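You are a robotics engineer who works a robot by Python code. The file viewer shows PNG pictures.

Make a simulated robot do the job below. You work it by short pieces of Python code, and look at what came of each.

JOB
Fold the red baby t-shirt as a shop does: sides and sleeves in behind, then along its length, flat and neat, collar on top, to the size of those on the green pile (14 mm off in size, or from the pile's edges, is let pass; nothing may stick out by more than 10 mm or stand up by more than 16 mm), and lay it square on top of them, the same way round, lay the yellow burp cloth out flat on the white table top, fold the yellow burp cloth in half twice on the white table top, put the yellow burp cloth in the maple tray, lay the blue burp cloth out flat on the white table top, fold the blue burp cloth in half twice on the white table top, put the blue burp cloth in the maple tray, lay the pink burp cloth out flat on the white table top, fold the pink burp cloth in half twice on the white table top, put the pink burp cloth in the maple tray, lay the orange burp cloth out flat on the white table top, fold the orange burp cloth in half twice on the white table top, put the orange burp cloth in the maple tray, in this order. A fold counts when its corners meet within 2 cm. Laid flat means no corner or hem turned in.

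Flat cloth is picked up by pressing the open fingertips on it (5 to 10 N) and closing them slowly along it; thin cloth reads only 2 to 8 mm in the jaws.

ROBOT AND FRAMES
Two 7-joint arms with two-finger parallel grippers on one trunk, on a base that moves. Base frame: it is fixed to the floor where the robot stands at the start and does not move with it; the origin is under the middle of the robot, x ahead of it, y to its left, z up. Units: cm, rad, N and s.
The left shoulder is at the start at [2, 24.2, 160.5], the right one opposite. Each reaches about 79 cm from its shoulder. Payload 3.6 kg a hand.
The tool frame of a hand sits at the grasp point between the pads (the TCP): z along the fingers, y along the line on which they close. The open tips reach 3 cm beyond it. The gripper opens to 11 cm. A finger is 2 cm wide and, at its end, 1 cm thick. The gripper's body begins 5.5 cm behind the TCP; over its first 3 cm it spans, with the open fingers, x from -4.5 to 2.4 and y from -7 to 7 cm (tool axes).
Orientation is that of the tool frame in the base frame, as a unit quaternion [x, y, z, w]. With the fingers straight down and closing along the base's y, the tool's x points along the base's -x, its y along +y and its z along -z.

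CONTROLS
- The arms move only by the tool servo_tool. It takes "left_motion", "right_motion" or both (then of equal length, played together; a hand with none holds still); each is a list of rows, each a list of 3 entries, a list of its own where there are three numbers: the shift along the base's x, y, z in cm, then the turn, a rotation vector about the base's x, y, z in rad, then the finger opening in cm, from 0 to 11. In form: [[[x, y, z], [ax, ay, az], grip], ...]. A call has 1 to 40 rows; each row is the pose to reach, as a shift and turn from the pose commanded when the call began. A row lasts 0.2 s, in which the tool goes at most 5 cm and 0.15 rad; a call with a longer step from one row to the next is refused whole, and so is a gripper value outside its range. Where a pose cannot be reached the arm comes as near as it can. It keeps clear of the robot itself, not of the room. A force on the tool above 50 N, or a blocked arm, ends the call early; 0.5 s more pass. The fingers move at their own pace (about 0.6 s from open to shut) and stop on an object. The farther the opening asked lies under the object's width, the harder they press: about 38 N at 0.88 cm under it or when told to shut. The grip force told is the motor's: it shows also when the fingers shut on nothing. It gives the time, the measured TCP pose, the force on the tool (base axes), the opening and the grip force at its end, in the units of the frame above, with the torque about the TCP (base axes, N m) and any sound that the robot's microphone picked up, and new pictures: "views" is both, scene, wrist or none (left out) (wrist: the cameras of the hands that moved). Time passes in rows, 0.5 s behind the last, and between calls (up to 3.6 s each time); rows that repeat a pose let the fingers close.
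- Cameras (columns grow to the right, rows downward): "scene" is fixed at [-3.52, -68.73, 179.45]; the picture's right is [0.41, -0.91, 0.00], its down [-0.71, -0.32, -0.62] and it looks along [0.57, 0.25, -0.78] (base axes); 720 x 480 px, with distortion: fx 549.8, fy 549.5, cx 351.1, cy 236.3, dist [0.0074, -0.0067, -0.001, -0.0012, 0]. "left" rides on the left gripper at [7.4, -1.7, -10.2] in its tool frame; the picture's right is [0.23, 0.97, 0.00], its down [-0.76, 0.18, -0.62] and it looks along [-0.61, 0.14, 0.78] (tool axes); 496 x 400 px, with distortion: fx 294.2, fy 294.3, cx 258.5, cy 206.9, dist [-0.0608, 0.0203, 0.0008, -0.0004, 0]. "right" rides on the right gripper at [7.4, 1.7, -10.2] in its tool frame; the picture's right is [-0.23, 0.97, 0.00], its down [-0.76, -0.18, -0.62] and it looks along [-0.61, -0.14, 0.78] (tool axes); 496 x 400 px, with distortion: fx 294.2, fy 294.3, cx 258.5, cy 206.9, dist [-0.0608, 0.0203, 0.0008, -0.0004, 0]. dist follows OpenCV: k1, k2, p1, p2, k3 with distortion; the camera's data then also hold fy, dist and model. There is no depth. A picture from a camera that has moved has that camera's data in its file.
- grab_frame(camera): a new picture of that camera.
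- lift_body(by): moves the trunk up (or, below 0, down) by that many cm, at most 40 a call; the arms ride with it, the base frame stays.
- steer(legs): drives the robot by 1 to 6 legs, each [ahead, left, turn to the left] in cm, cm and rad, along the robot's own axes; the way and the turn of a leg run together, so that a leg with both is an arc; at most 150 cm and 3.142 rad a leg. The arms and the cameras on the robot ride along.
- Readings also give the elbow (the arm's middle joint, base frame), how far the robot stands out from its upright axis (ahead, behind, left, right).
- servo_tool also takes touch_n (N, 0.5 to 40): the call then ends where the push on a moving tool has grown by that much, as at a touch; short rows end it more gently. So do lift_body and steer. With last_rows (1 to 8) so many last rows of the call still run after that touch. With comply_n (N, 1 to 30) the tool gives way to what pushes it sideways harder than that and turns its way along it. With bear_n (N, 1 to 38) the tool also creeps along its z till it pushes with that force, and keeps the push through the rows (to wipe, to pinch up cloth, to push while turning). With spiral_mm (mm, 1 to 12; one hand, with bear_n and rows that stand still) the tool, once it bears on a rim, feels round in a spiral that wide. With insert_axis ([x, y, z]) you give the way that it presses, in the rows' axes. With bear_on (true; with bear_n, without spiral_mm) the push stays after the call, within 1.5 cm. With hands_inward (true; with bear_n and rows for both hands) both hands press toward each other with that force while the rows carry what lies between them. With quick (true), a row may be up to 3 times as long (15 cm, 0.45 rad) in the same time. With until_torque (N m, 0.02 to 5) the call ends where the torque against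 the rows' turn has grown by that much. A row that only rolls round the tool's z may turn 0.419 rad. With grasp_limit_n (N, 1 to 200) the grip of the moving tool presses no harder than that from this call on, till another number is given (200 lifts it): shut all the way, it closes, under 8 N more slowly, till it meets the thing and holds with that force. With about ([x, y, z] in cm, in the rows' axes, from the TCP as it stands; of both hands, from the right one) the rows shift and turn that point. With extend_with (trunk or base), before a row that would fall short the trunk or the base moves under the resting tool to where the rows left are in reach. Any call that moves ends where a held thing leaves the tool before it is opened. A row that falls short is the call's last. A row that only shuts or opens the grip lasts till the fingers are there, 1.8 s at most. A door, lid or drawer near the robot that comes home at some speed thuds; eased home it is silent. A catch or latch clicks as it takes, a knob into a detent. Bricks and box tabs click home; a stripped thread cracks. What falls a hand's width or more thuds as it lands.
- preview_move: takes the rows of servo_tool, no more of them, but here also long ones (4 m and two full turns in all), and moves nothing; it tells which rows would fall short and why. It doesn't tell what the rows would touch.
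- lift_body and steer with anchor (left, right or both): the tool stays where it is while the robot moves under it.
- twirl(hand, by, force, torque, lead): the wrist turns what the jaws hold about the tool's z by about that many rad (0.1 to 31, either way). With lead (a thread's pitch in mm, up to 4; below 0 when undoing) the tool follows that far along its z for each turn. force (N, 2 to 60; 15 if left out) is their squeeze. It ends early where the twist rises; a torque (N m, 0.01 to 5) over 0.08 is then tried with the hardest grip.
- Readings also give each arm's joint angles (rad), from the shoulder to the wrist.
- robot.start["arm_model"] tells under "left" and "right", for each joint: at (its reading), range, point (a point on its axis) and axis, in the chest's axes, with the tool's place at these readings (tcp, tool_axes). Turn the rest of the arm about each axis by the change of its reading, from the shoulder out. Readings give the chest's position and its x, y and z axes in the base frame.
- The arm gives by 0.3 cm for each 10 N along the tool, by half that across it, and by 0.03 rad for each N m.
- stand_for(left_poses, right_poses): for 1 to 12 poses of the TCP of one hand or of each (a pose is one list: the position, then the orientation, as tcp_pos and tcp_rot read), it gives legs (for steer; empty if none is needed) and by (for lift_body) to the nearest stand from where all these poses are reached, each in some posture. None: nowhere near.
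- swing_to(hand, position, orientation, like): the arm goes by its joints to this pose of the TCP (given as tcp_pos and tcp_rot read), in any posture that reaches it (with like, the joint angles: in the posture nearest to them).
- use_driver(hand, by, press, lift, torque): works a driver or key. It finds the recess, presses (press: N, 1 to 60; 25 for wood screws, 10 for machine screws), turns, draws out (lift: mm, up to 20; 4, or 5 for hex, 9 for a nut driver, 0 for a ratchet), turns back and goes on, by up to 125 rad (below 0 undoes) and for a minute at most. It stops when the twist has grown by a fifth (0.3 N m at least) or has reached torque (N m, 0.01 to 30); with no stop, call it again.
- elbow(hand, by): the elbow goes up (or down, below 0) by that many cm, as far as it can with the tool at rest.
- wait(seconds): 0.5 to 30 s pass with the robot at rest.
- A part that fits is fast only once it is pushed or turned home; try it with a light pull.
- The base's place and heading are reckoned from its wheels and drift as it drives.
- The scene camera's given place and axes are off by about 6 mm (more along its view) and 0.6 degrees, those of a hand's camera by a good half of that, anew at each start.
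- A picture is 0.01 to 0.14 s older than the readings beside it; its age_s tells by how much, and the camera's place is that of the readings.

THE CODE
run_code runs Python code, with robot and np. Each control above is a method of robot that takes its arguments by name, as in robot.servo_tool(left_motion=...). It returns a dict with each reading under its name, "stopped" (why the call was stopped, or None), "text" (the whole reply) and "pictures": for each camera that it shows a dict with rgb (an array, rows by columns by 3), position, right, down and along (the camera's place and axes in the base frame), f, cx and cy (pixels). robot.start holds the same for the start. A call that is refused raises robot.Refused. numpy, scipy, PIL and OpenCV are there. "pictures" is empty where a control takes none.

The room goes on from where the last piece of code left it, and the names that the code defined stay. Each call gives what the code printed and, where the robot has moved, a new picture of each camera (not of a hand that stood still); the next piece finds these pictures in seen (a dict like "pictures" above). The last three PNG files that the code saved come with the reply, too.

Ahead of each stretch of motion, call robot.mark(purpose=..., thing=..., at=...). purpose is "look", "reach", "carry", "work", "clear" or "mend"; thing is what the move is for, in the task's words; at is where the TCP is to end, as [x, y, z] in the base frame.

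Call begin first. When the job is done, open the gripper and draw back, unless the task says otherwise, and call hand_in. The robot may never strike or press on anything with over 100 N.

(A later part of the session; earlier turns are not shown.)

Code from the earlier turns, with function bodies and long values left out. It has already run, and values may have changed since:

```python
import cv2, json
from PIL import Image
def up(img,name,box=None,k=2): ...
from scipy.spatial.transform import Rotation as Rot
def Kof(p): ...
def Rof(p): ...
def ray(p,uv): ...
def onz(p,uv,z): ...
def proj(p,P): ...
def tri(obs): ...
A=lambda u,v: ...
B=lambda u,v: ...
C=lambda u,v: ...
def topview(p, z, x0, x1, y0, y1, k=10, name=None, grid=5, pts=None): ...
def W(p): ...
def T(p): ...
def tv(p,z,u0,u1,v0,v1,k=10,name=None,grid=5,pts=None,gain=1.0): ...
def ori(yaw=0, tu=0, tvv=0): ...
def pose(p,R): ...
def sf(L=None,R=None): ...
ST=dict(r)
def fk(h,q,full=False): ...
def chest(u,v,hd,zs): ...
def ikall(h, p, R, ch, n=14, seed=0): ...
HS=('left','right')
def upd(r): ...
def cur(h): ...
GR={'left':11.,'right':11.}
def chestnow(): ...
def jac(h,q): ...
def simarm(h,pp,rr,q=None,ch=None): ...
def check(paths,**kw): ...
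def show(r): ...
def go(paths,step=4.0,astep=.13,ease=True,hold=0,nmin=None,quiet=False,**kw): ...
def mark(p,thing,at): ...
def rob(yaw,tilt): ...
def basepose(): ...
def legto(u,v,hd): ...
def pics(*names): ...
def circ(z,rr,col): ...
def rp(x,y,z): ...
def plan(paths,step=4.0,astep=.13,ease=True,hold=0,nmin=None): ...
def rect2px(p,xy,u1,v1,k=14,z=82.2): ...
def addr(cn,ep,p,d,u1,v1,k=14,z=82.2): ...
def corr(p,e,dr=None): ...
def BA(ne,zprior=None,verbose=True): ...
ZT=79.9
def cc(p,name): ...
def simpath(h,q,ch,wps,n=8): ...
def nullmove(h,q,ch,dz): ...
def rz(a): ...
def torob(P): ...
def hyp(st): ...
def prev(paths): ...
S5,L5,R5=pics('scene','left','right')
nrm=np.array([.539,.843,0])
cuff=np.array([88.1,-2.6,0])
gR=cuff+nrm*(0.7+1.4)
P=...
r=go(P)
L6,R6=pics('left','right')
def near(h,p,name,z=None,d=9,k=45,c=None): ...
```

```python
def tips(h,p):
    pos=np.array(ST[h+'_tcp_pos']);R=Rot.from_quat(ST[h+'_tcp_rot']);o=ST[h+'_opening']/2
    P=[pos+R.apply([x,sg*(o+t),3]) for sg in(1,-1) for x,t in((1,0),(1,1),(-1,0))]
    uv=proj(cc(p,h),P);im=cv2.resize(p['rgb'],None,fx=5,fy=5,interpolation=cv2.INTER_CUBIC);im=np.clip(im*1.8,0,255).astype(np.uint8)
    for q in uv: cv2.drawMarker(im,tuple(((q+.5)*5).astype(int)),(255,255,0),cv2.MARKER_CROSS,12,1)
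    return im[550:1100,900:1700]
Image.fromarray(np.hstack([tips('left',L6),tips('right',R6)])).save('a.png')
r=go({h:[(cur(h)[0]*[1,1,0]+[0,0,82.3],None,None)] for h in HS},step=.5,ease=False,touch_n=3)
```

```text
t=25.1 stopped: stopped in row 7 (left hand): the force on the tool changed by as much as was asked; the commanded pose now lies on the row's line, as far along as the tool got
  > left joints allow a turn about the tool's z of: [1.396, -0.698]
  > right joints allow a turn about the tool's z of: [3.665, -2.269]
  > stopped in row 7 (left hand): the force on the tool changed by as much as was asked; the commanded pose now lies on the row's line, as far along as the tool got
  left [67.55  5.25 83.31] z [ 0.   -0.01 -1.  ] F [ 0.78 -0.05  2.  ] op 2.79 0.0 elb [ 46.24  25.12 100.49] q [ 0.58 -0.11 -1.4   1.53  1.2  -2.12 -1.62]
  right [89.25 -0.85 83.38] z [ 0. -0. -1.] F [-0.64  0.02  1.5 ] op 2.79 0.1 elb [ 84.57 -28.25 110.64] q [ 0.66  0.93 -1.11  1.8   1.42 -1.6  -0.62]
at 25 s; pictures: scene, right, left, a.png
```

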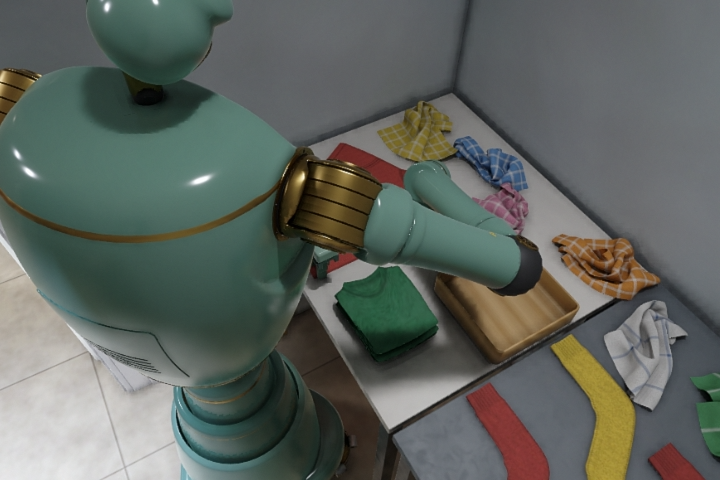

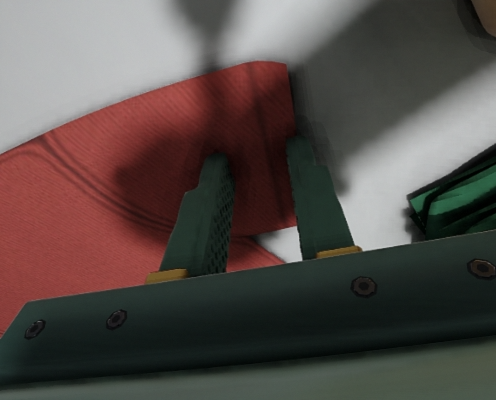

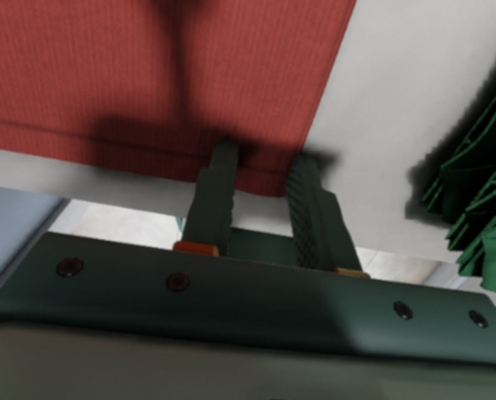

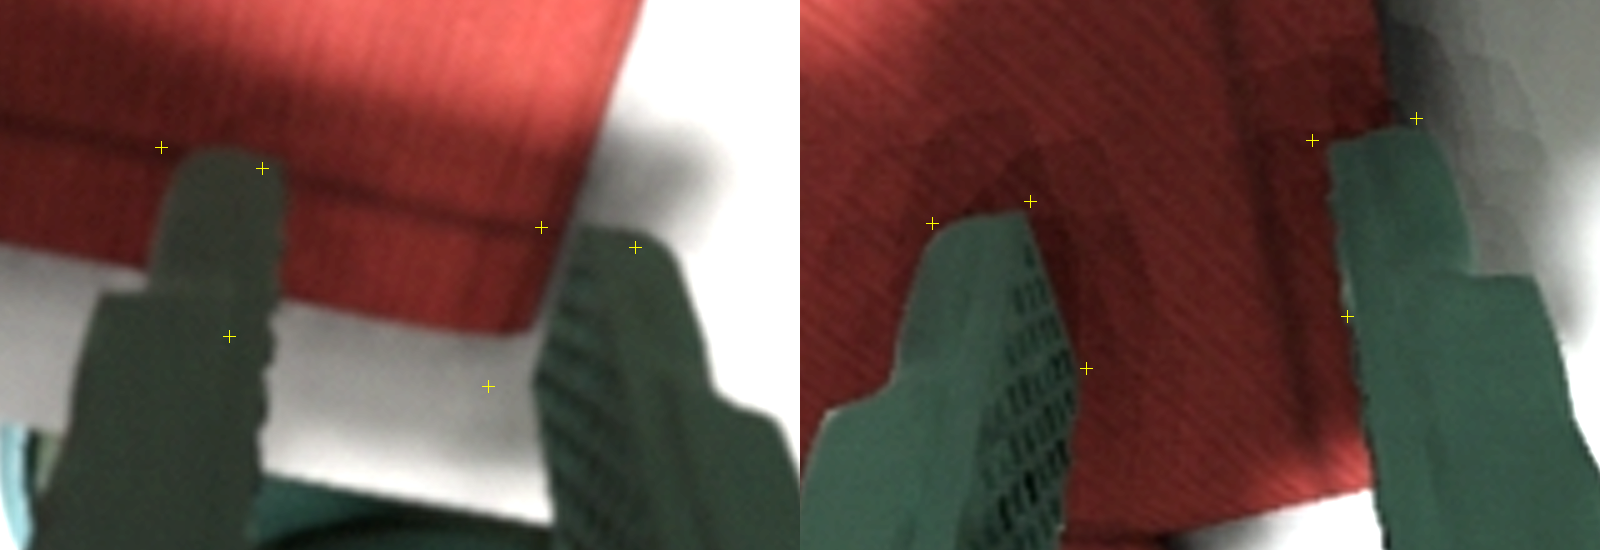

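```python
def pinch(shifts,n=6,force=7,pre=2,post=2,**kw):
    rows={}
    for h,sh in shifts.items():
        g0=GR[h];rw=[[[0,0,0],[0,0,0],float(g0)]]*pre
        for i in range(1,n+1):
            g=g0*(1-i/n);f=min(1,(g0-g)/max(g0-.5,.1))
            rw.append([list(map(float,W(np.array(sh,float)*f))),[0,0,0],float(g)])
        rows[h+'_motion']=rw+[rw[-1]]*post;GR[h]=0.
    r=upd(robot.servo_tool(**rows,bear_n=force,views='none',**kw));show(r);return r
mark('work','red baby t-shirt',[67.5,6.3,83.3])
r=pinch({'left':[0,1.0,0],'right':nrm*1.0})
L7,R7=pics('left','right')
def zoom(ps,name,box=(130,40,400,280),k=3,gain=1.6):
    ims=[np.clip(cv2.resize(p['rgb'][box[1]:box[3],box[0]:box[2]],None,fx=k,fy=k,interpolation=cv2.INTER_CUBIC)*float(gain),0,255).astype(np.uint8) for p in ps]
    Image.fromarray(np.hstack(ims)).save(name)
zoom([L7,R7],'a.png')
```

```text
t=32.1 stopped: None
  > left joints allow a turn about the tool's z of: [1.396, -0.873]
  > right joints allow a turn about the tool's z of: [3.665, -2.269]
  left [67.32  6.05 83.31] z [ 0. -0. -1.] F [-0.22 -2.4   6.4 ] op 0.5 6.9 elb [ 46.12  25.62 100.91] q [ 0.58 -0.09 -1.4   1.55  1.21 -2.12 -1.63]
  right [89.88 -0.21 83.23] z [ 0.   -0.01 -1.  ] F [-0.39 -1.16  7.5 ] op 0.46 10.5 elb [ 84.4  -27.02 110.37] q [ 0.68  0.9  -1.11  1.76  1.43 -1.61 -0.63]
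at 32 s; pictures: scene, right, left, a.png
```

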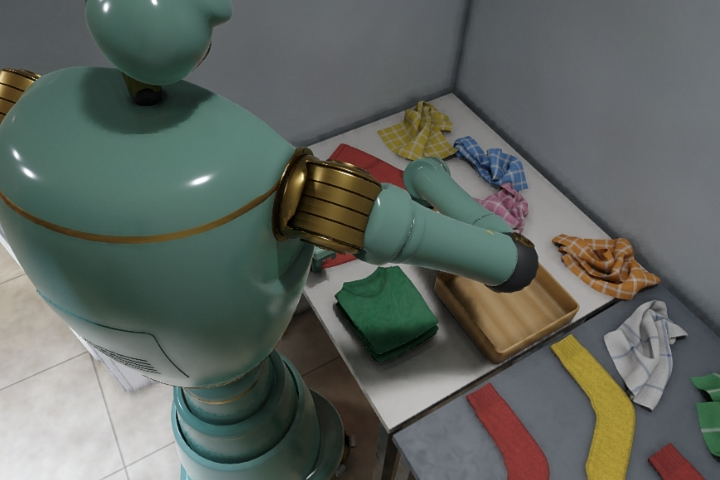

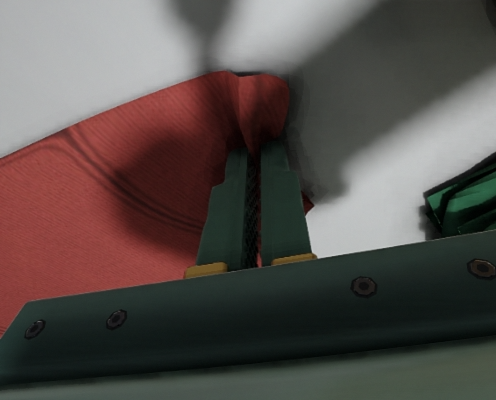

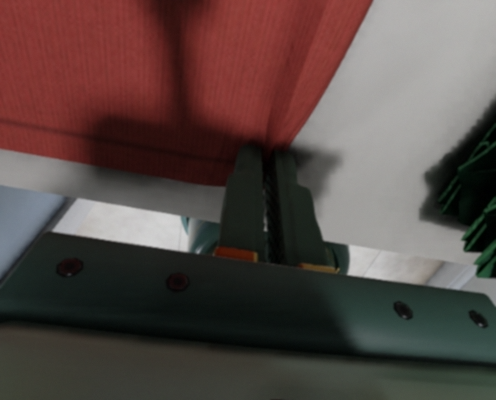

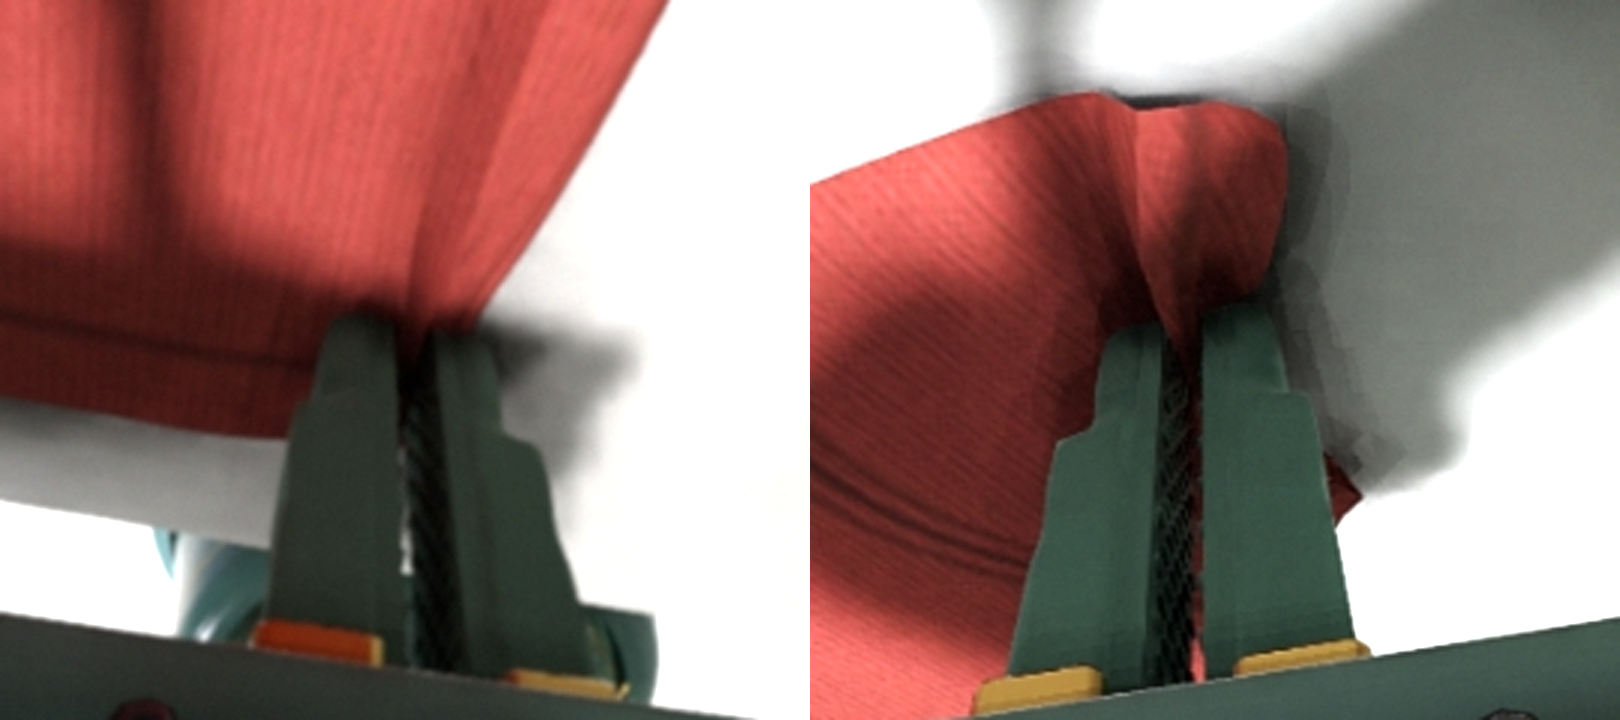

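```python
Z0=83.35
P={'left':[([67.5,7.0,Z0+1.9],ori(-180),0),([67.5,9.2,Z0+3.0],ori(-180),0)],
   'right':[([89.8,2.9,Z0+5.0],ori(163),0),([89.8,9.2,Z0+8.7],ori(180),0)]}
mark('work','red baby t-shirt',[67.5,12.5,84.3])
r=go(P,step=2.0,astep=.1)
L7,R7=pics('left','right')
zoom([L7,R7],'a.png',(0,0,496,290),2,1.3)
```

```text
t=34.4 stopped: None
  > left joints allow a turn about the tool's z of: [1.396, -1.571]
  > right joints allow a turn about the tool's z of: [3.84, -2.094]
  left [67.58  9.39 85.93] z [ 0.  0. -1.] F [-0.08 -0.06 -0.4 ] op 0.5 6.6 elb [ 46.    28.19 100.99] q [ 0.63 -0.03 -1.34  1.66  1.33 -2.24 -1.57]
  right [89.68  9.35 91.74] z [-0.    0.01 -1.  ] F [0.1 0.2 0.3] op 0.43 9.6 elb [ 87.16 -19.78 111.81] q [ 0.95  0.72 -1.15  1.75  1.67 -1.91 -0.95]
at 35 s; pictures: scene, right, left, a.png
```

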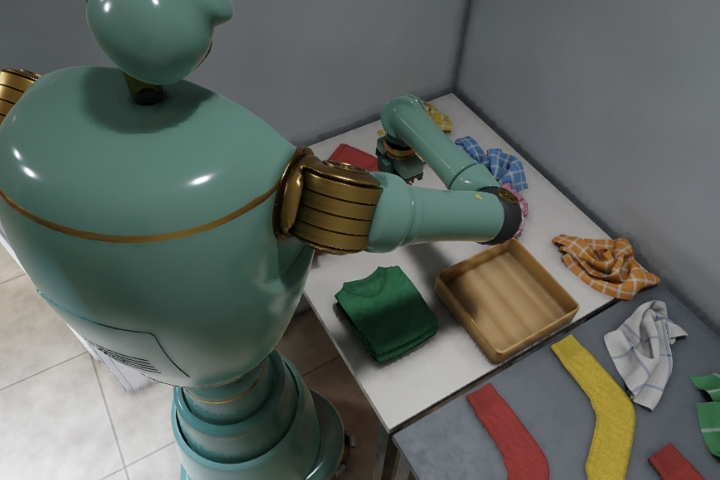

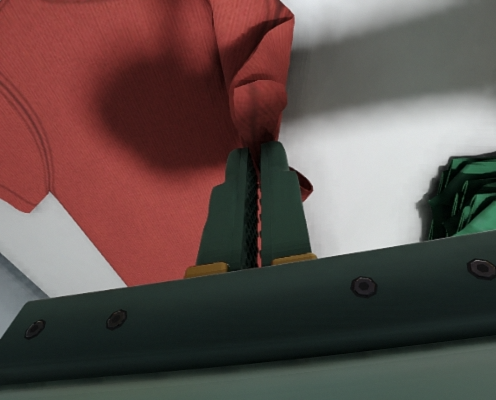

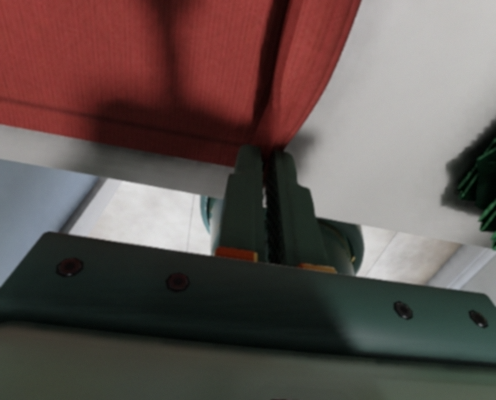

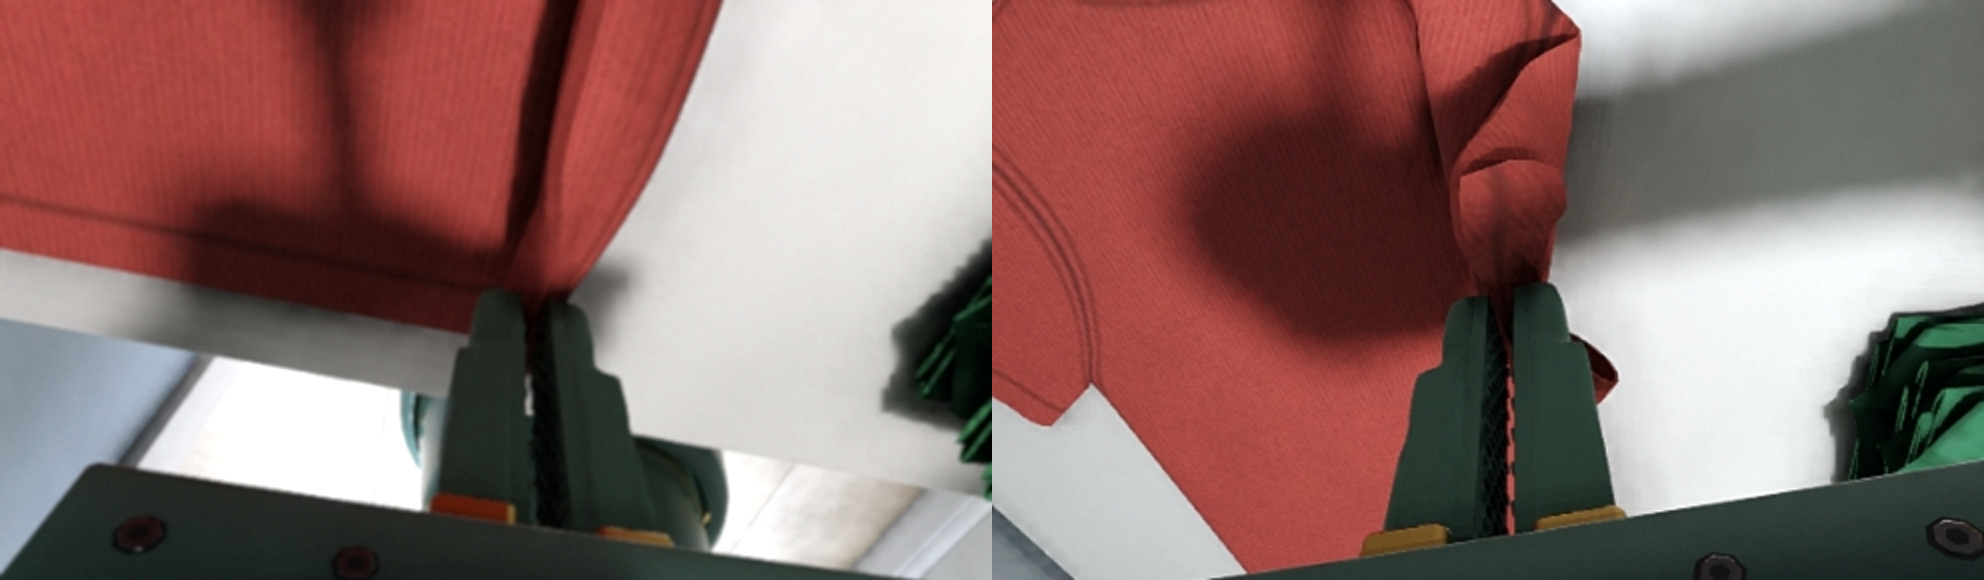

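```python
P={'left':[([67.5,11.6,Z0+2.6],ori(-180),0),([67.5,12.7,Z0+1.3],ori(-180),0)],
   'right':[([89.8,15.4,Z0+6.0],ori(197),0),([89.6,19.0,Z0+1.6],ori(210),0)]}
check(P)
r=go(P,step=2.0,astep=.1)
L7,R7=pics('left','right')
zoom([L7,R7],'a.png',(0,0,496,290),2,1.3)
Image.fromarray(np.hstack([near('left',L7,None,k=28,d=12,z=80.7),near('right',R7,None,k=28,d=12,z=80.7)])).save('b.png')
```

```text
7 rows: every row is in reach
  left q_end [ 0.63  0.05 -1.3   1.66  1.31 -2.17 -1.67] elbow end [ 44.63  30.25 101.05] max v 30.2 min z 101.1 err 0.0
  right q_end [ 0.95  0.34 -1.17  1.23  1.46 -1.77 -1.67] elbow end [ 83.81  -8.95 108.75] max v -9.0 min z 108.8 err 0.0
t=36.8 stopped: None
  > left joints allow a turn about the tool's z of: [1.396, -2.094]
  > right joints allow a turn about the tool's z of: [4.712, -1.222]
  left [67.46 12.73 84.62] z [-0.  0. -1.] F [0.24 0.18 0.2 ] op 0.5 6.9 elb [ 44.49  30.51 101.29] q [ 0.63  0.05 -1.31  1.67  1.32 -2.18 -1.66]
  right [89.78 19.02 84.95] z [-0.01 -0.01 -1.  ] F [ 0.12 -0.16  0.7 ] op 0.42 9.3 elb [ 83.75  -8.67 109.06] q [ 0.96  0.34 -1.18  1.22  1.48 -1.76 -1.68]
at 37 s; pictures: scene, right, left, a.png, b.png
```

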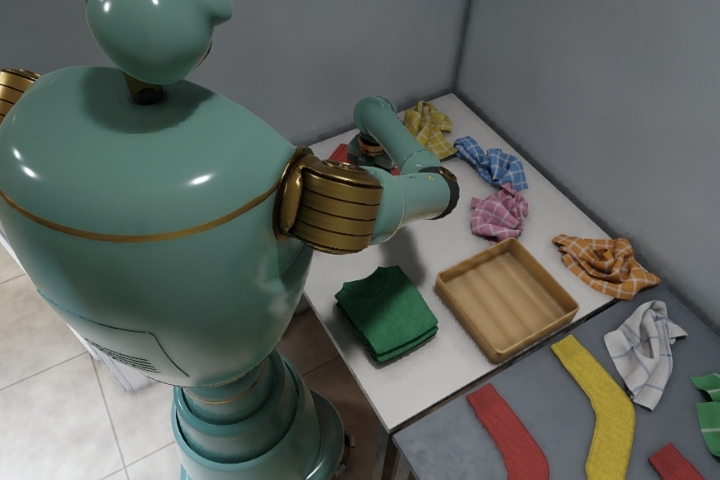

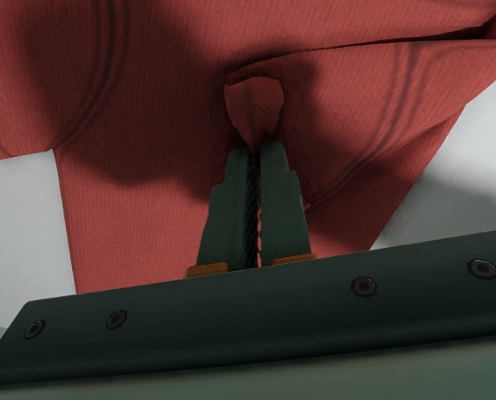

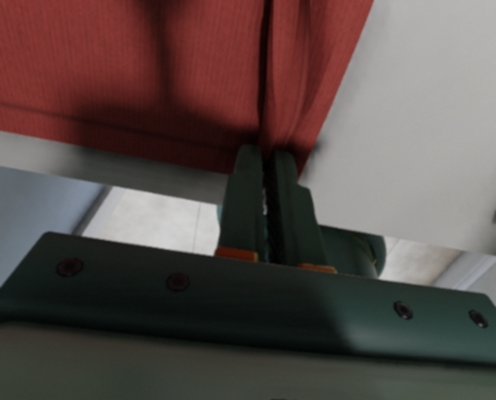

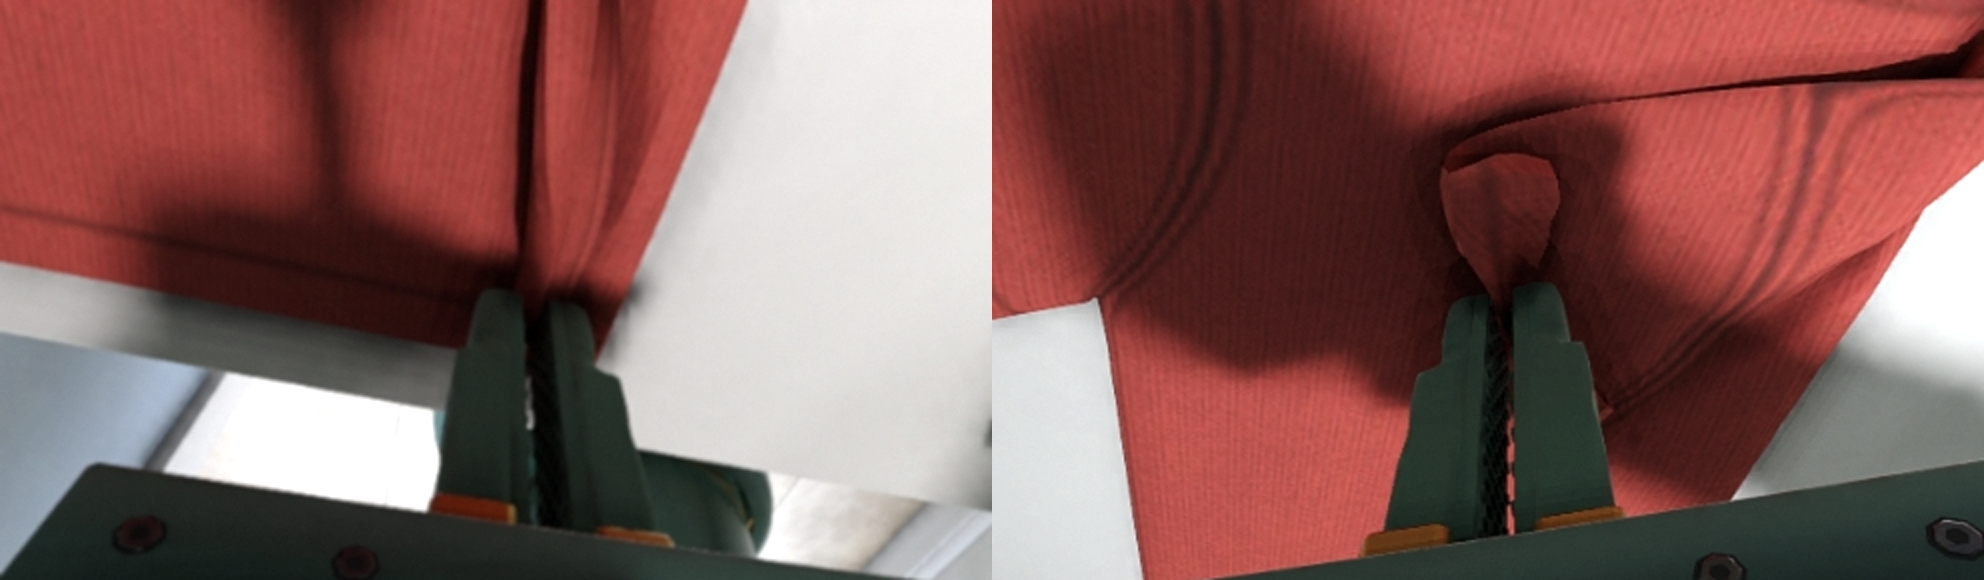

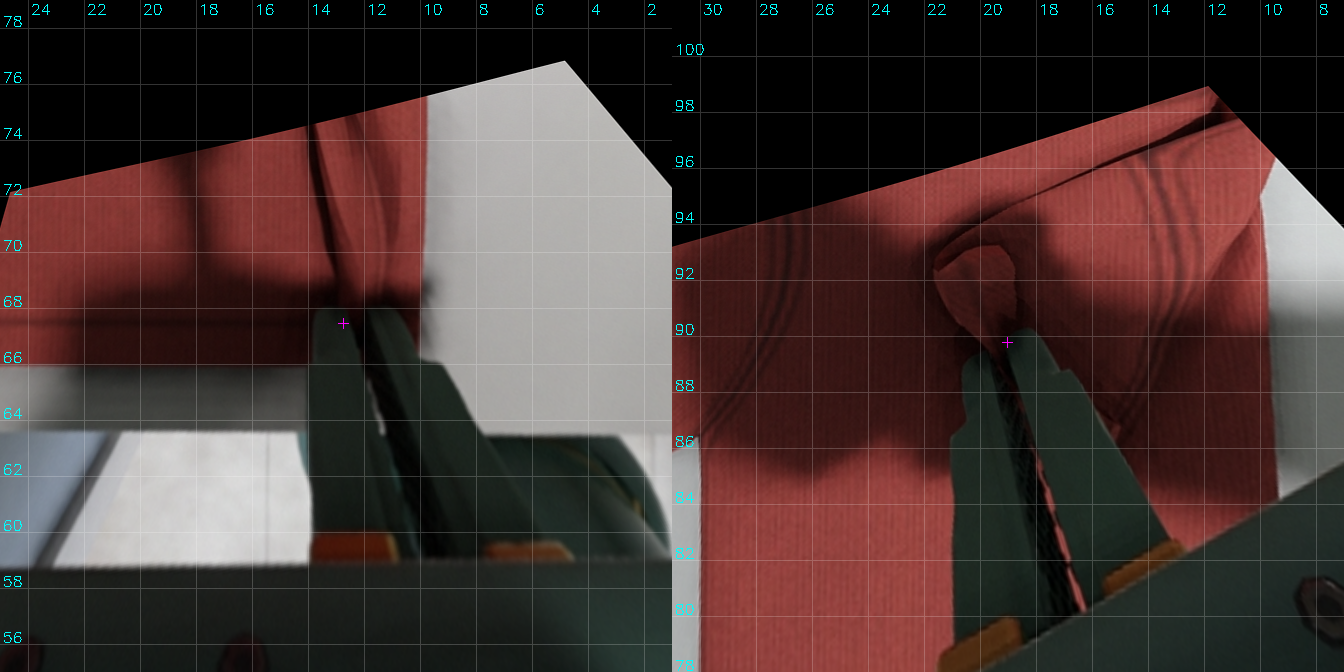

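```python
mark('clear','red baby t-shirt',[67.5,15,88])
m=np.array([-.5,.866,0])
P={'left':[(cur('left')[0]+[0,1.6,0],ori(-180),3.2)],'right':[(cur('right')[0]+m*1.6,ori(210),3.2)]}
r=go(P,step=.5,ease=False,hold=1)
L7,R7=pics('left','right')
zoom([L7,R7],'a.png',(0,0,496,290),2,1.5)
```

```text
t=38.1 stopped: None
  > left joints allow a turn about the tool's z of: [1.396, -2.269]
  > right joints allow a turn about the tool's z of: [4.712, -1.222]
  left [67.53 14.3  84.68] z [-0.  0. -1.] F [-0.16  0.38  0.6 ] op 3.18 0.1 elb [ 44.36  31.64 101.29] q [ 0.64  0.09 -1.29  1.68  1.33 -2.16 -1.7 ]
  right [88.95 20.5  84.99] z [ 0.01  0.01 -1.  ] F [ 0.42 -0.06 -0.3 ] op 3.23 0.1 elb [ 83.43  -7.98 108.63] q [ 0.96  0.3  -1.18  1.2   1.45 -1.75 -1.66]
at 38 s; pictures: scene, right, left, a.png
```

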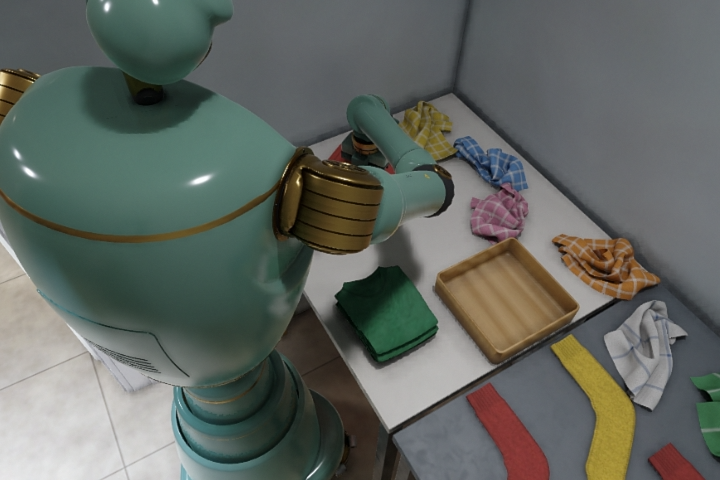

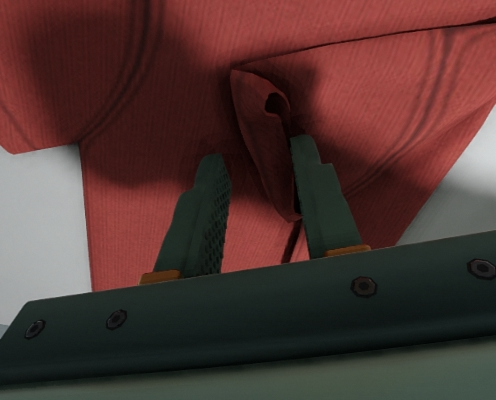

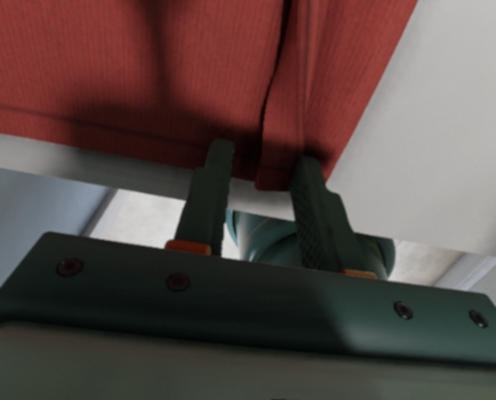

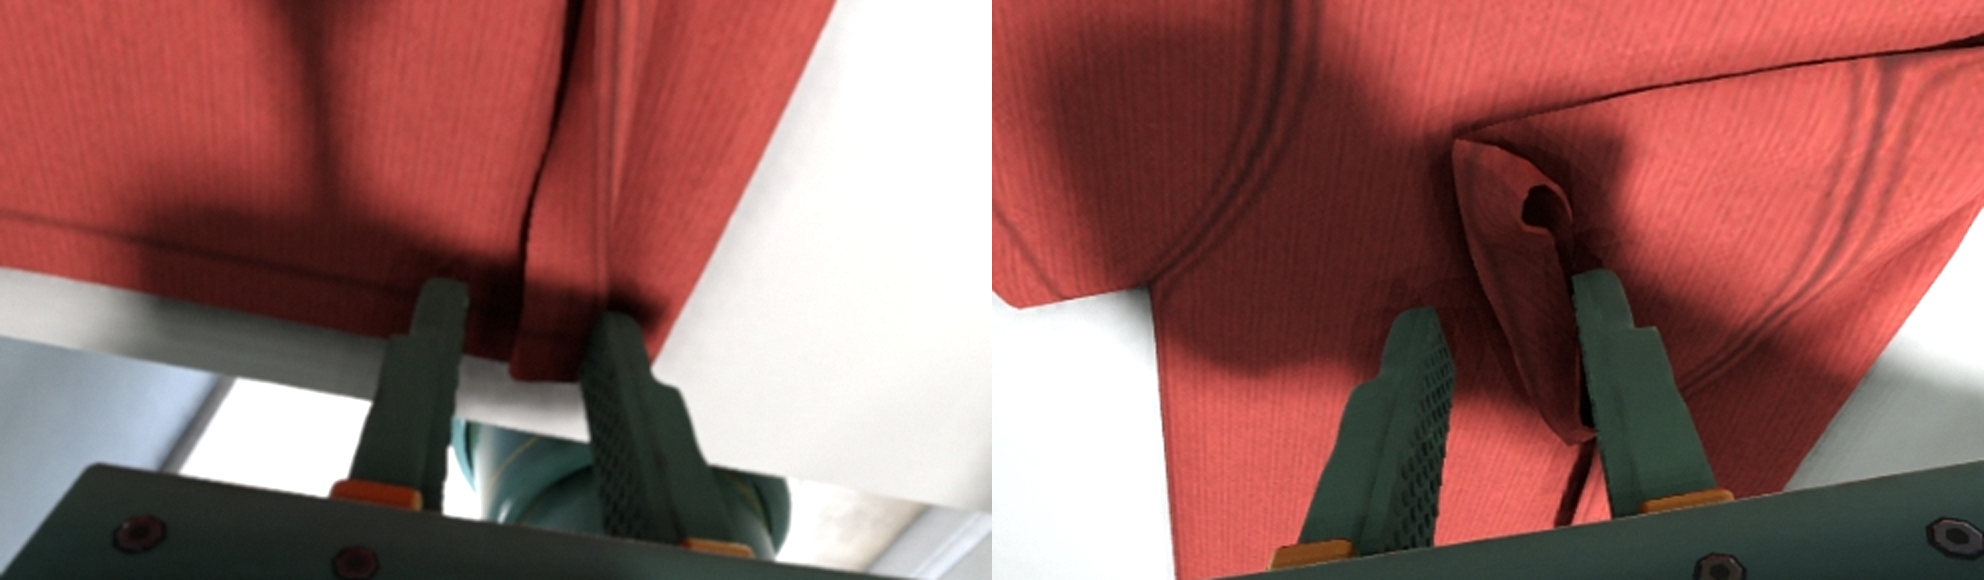

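```python
pl,pr=cur('left')[0],cur('right')[0]
P={'left':[(pl+[0,.3,-.5],ori(-180),3.2),(pl+[0,3.6,-.5],ori(-180),3.2),(pl+[1,5,4],ori(-180,3),3.2)],
   'right':[(pr+m*.4+[0,0,-.5],ori(210),3.2),(pr+m*4+[0,0,-.6],ori(210),3.2),(pr+m*4+[1,1,5],ori(210,10,6),3.2)]}
check(P,step=[.6,.9,3])
r=go(P,step=[.6,.9,3],ease=False)
L7,R7=pics('left','right')
zoom([L7,R7],'a.png',(0,0,496,290),2,1.5)
Image.fromarray(np.hstack([near('left',L7,None,k=24,d=14,z=80.7),near('right',R7,None,k=24,d=14,z=80.7)])).save('b.png')
```

```text
9 rows: every row is in reach
  left q_end [ 0.72  0.19 -1.22  1.79  1.43 -2.21 -1.71] elbow end [ 43.83  35.24 102.97] max v 35.2 min z 101.2 err 0.0
  right q_end [ 1.03  0.26 -1.22  1.33  1.33 -1.78 -1.48] elbow end [ 83.66  -5.9  110.26] max v -4.0 min z 108.8 err 0.0
t=40.0 stopped: None
  > left joints allow a turn about the tool's z of: [1.222, -3.84]
  > right joints allow a turn about the tool's z of: [4.887, -1.571]
  left [68.34 19.29 88.72] z [ 0.06 -0.   -1.  ] F [0.54 0.28 0.  ] op 3.18 0.1 elb [ 43.64  35.22 103.07] q [ 0.71  0.2  -1.22  1.81  1.43 -2.22 -1.71]
  right [87.73 24.77 90.05] z [ 0.17  0.1  -0.98] F [ 0.26 -0.68 -0.7 ] op 3.23 0.1 elb [ 83.41  -6.13 110.13] q [ 1.03  0.26 -1.22  1.34  1.33 -1.79 -1.48]
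at 40 s; pictures: scene, right, left, a.png, b.png
```

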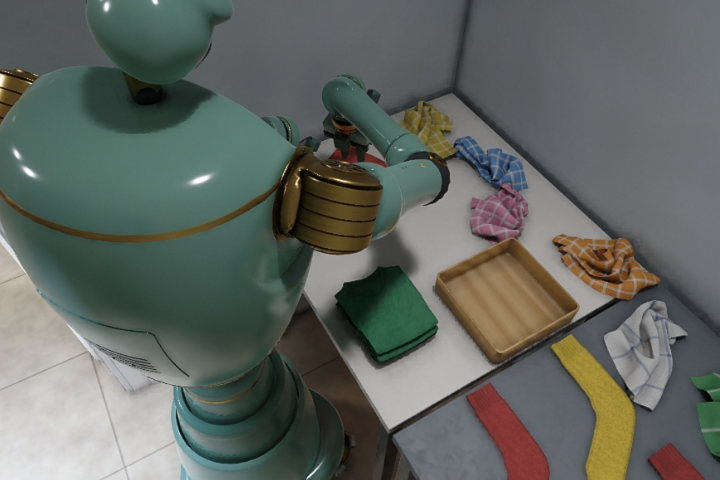

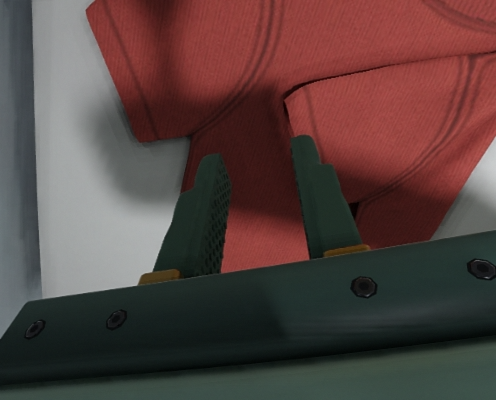

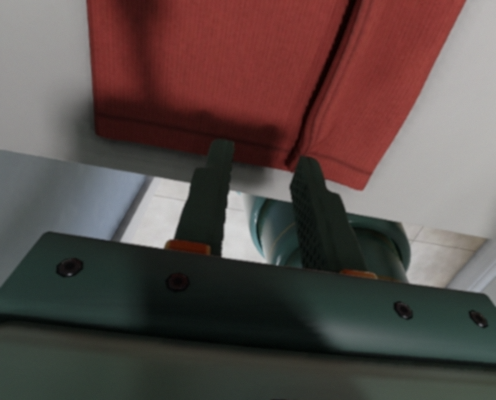

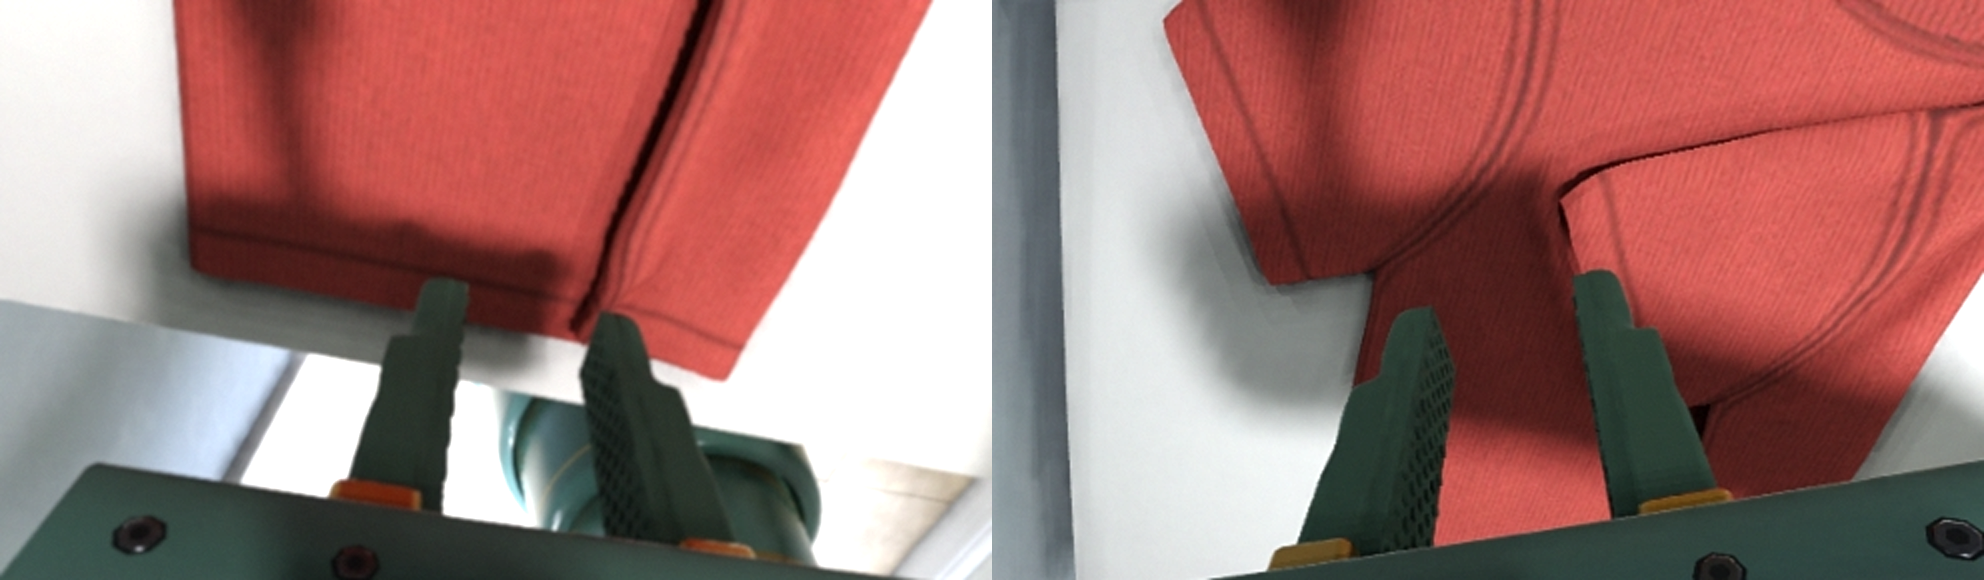

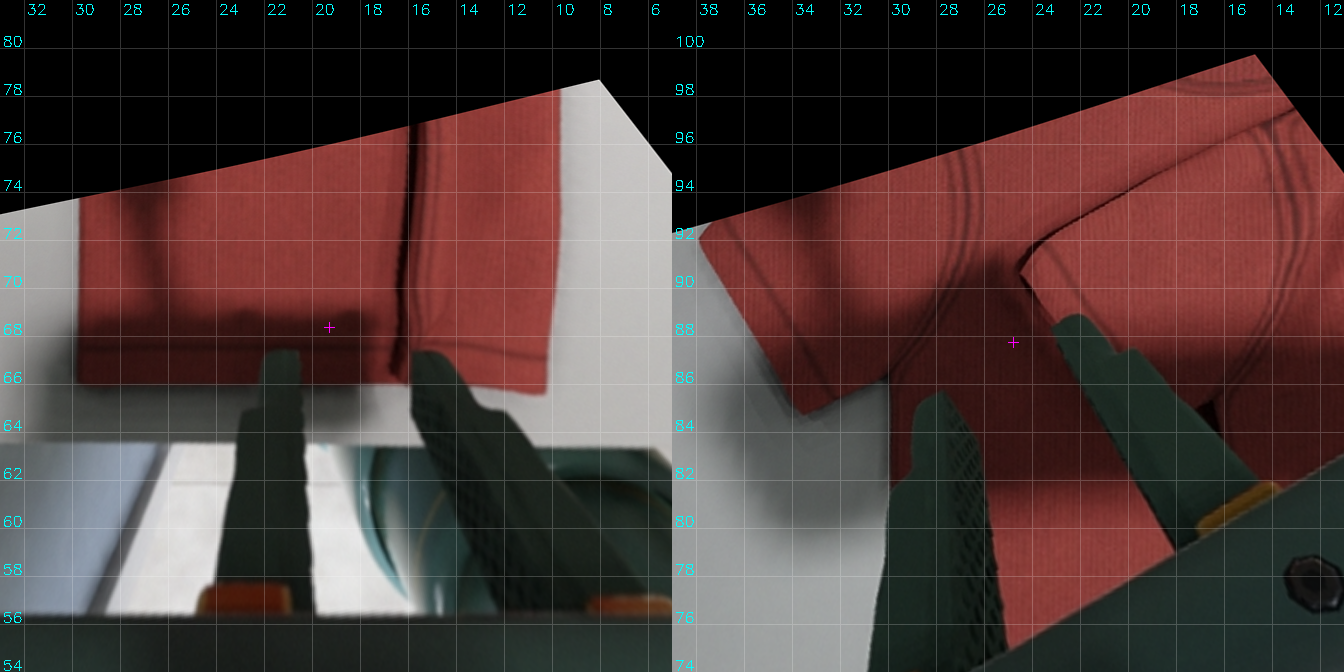

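```python
mark('reach','red baby t-shirt',[89.5,34.2,83.3])
r=upd(robot.steer(legs=[legto(42.7,-1.2,48)]));show(r);print(basepose(),r['stands out'])
L8,R8=pics('left','right')
Image.fromarray(np.hstack([near('left',L8,None,k=24,d=14,z=80.3),near('right',R8,None,k=24,d=14,z=80.3)])).save('b.png')
nL=np.array([-.513,.858,0]);gR=np.array([88.4,36,0])-nL*2.1
a=simpath('left',ST['left_joint angles'],chestnow(),[([67.5,28.2,85],ori(-180)),([67.5,25,86.5],ori(-180)),([67.5,22,84.6],ori(-180))])
a=simpath('right',ST['right_joint angles'],chestnow(),[(gR+[0,0,83.3],ori(211,6,3.6))])
```

```text
t=41.2 stopped: None
  left [65.38 23.9  88.78] z [ 0.05  0.01 -1.  ] F [ 0.4  0.3 -0.2] op 3.18 0.1 elb [ 38.17  34.92 103.17] q [ 0.72  0.19 -1.22  1.81  1.44 -2.22 -1.71]
  right [83.33 32.96 90.07] z [ 0.15  0.13 -0.98] F [0.08 0.06 0.1 ] op 3.23 0.1 elb [ 85.2    2.1  110.15] q [ 1.03  0.26 -1.22  1.34  1.33 -1.79 -1.48]
(array([42.79, -1.23]), np.float64(48.65400103628654)) [60.0, 30.5, 33.5, 37.1]
   left [67.5 28.2 85. ] q [ 0.74  0.16 -1.18  1.54  1.36 -2.05 -2.15] elb [ 39.37  35.   103.53] maxv 35.1 minz 103.1 err 0.0
   left [67.5 25.  86.5] q [ 0.74  0.13 -1.21  1.61  1.4  -2.14 -2.02] elb [ 40.14  34.22 103.39] maxv 34.9 minz 103.4 err 0.0
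   left [67.5 22.  84.6] q [ 0.69  0.08 -1.26  1.58  1.32 -2.09 -2.01] elb [ 40.49  32.35 102.44] maxv 34.0 minz 102.4 err 0.0
   right [89.48 34.2  83.3 ] q [ 1.04  0.11 -1.17  0.76  1.26 -1.5  -1.76] elb [ 82.05   5.84 110.53] maxv 5.8 minz 110.1 err 0.0
at 41 s; pictures: scene, right, left, b.png
```

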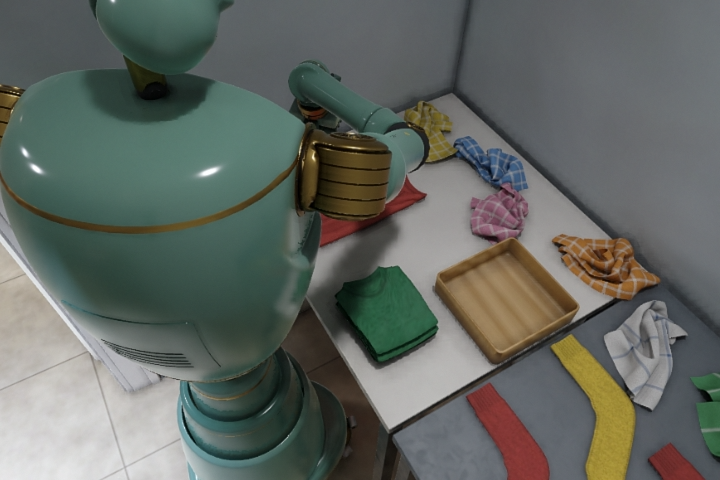

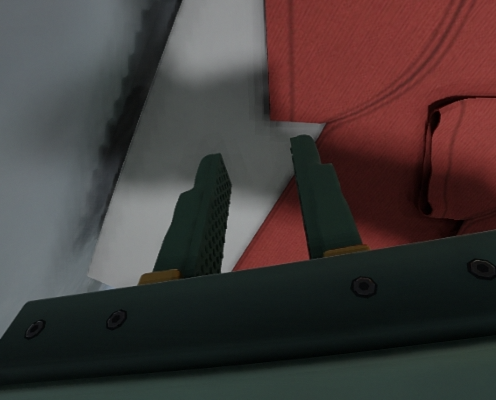

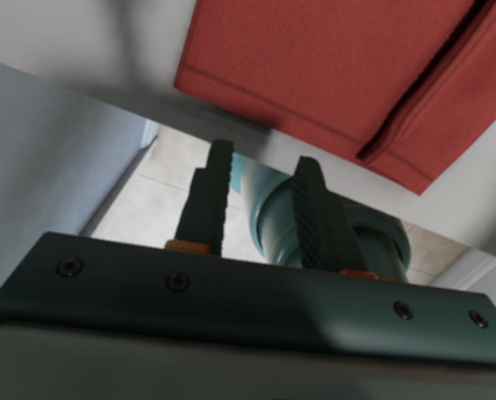

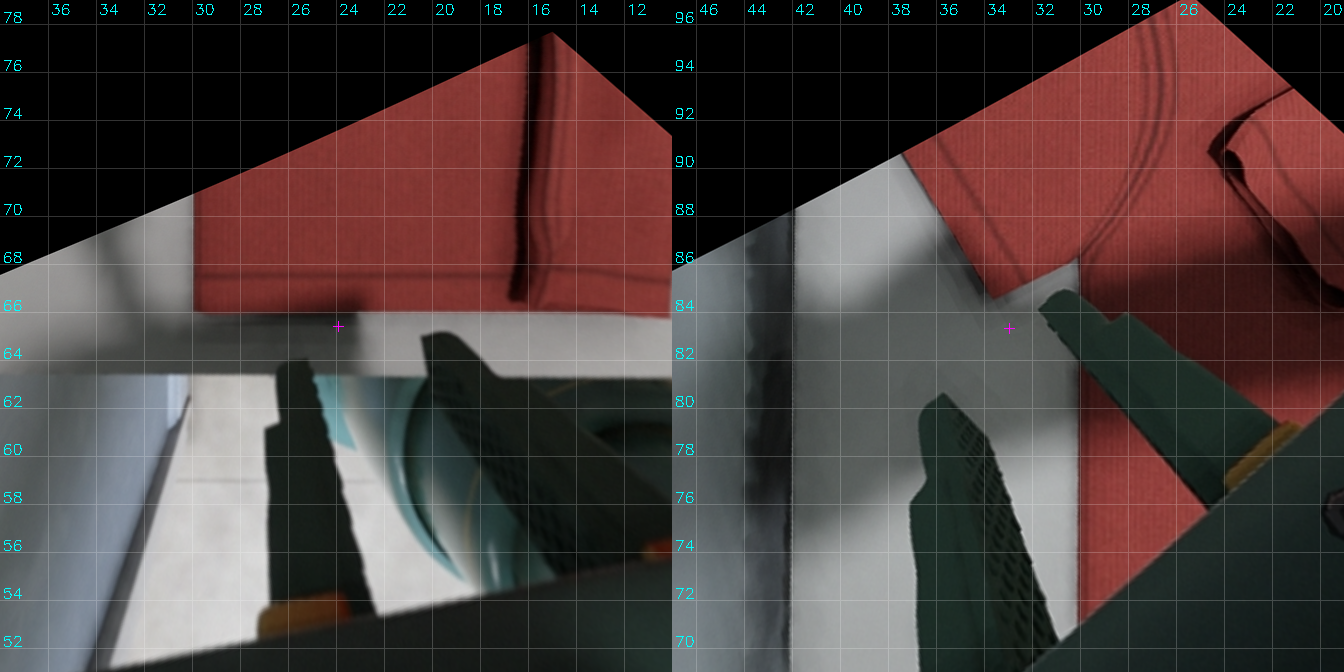

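```python
gR=np.array([88.2,35.9,0])-nL*2.05
P={'left':[([67.3,27.5,86],ori(-180),2.8),([67.6,28.1,84.0],ori(-180),2.8)],'right':[(gR+[-.5,0,86.5],ori(211,3,2),2.8),(gR+[0,0,84.0],ori(211,2,1.2),2.8)]}
check(P,step=[3,1.5])
r=go(P,step=[3,1.5])
L7,R7=pics('left','right')
zoom([L7,R7],'a.png')
```

```text
6 rows: every row is in reach
  left q_end [ 0.73  0.15 -1.18  1.51  1.32 -2.01 -2.19] elbow end [ 39.39  34.57 103.25] max v 35.2 min z 103.1 err 0.0
  right q_end [ 1.07  0.07 -1.14  0.67  1.36 -1.56 -1.81] elbow end [ 81.63   6.94 111.41] max v 6.9 min z 110.4 err 0.0
t=42.9 stopped: None
  > left joints allow a turn about the tool's z of: [0.873, -3.316]
  > right joints allow a turn about the tool's z of: [4.887, -1.047]
  left [67.44 28.25 84.03] z [ 0. -0. -1.] F [-0.92  0.07 -0.1 ] op 2.87 0.0 elb [ 39.47  34.81 103.35] q [ 0.73  0.16 -1.19  1.52  1.32 -2.01 -2.18]
  right [89.46 34.39 84.07] z [ 0.04  0.02 -1.  ] F [-1.02  0.37 -0.2 ] op 2.79 0.1 elb [ 81.37   7.03 111.42] q [ 1.08  0.07 -1.14  0.66  1.35 -1.56 -1.82]
at 43 s; pictures: scene, right, left, a.png
```

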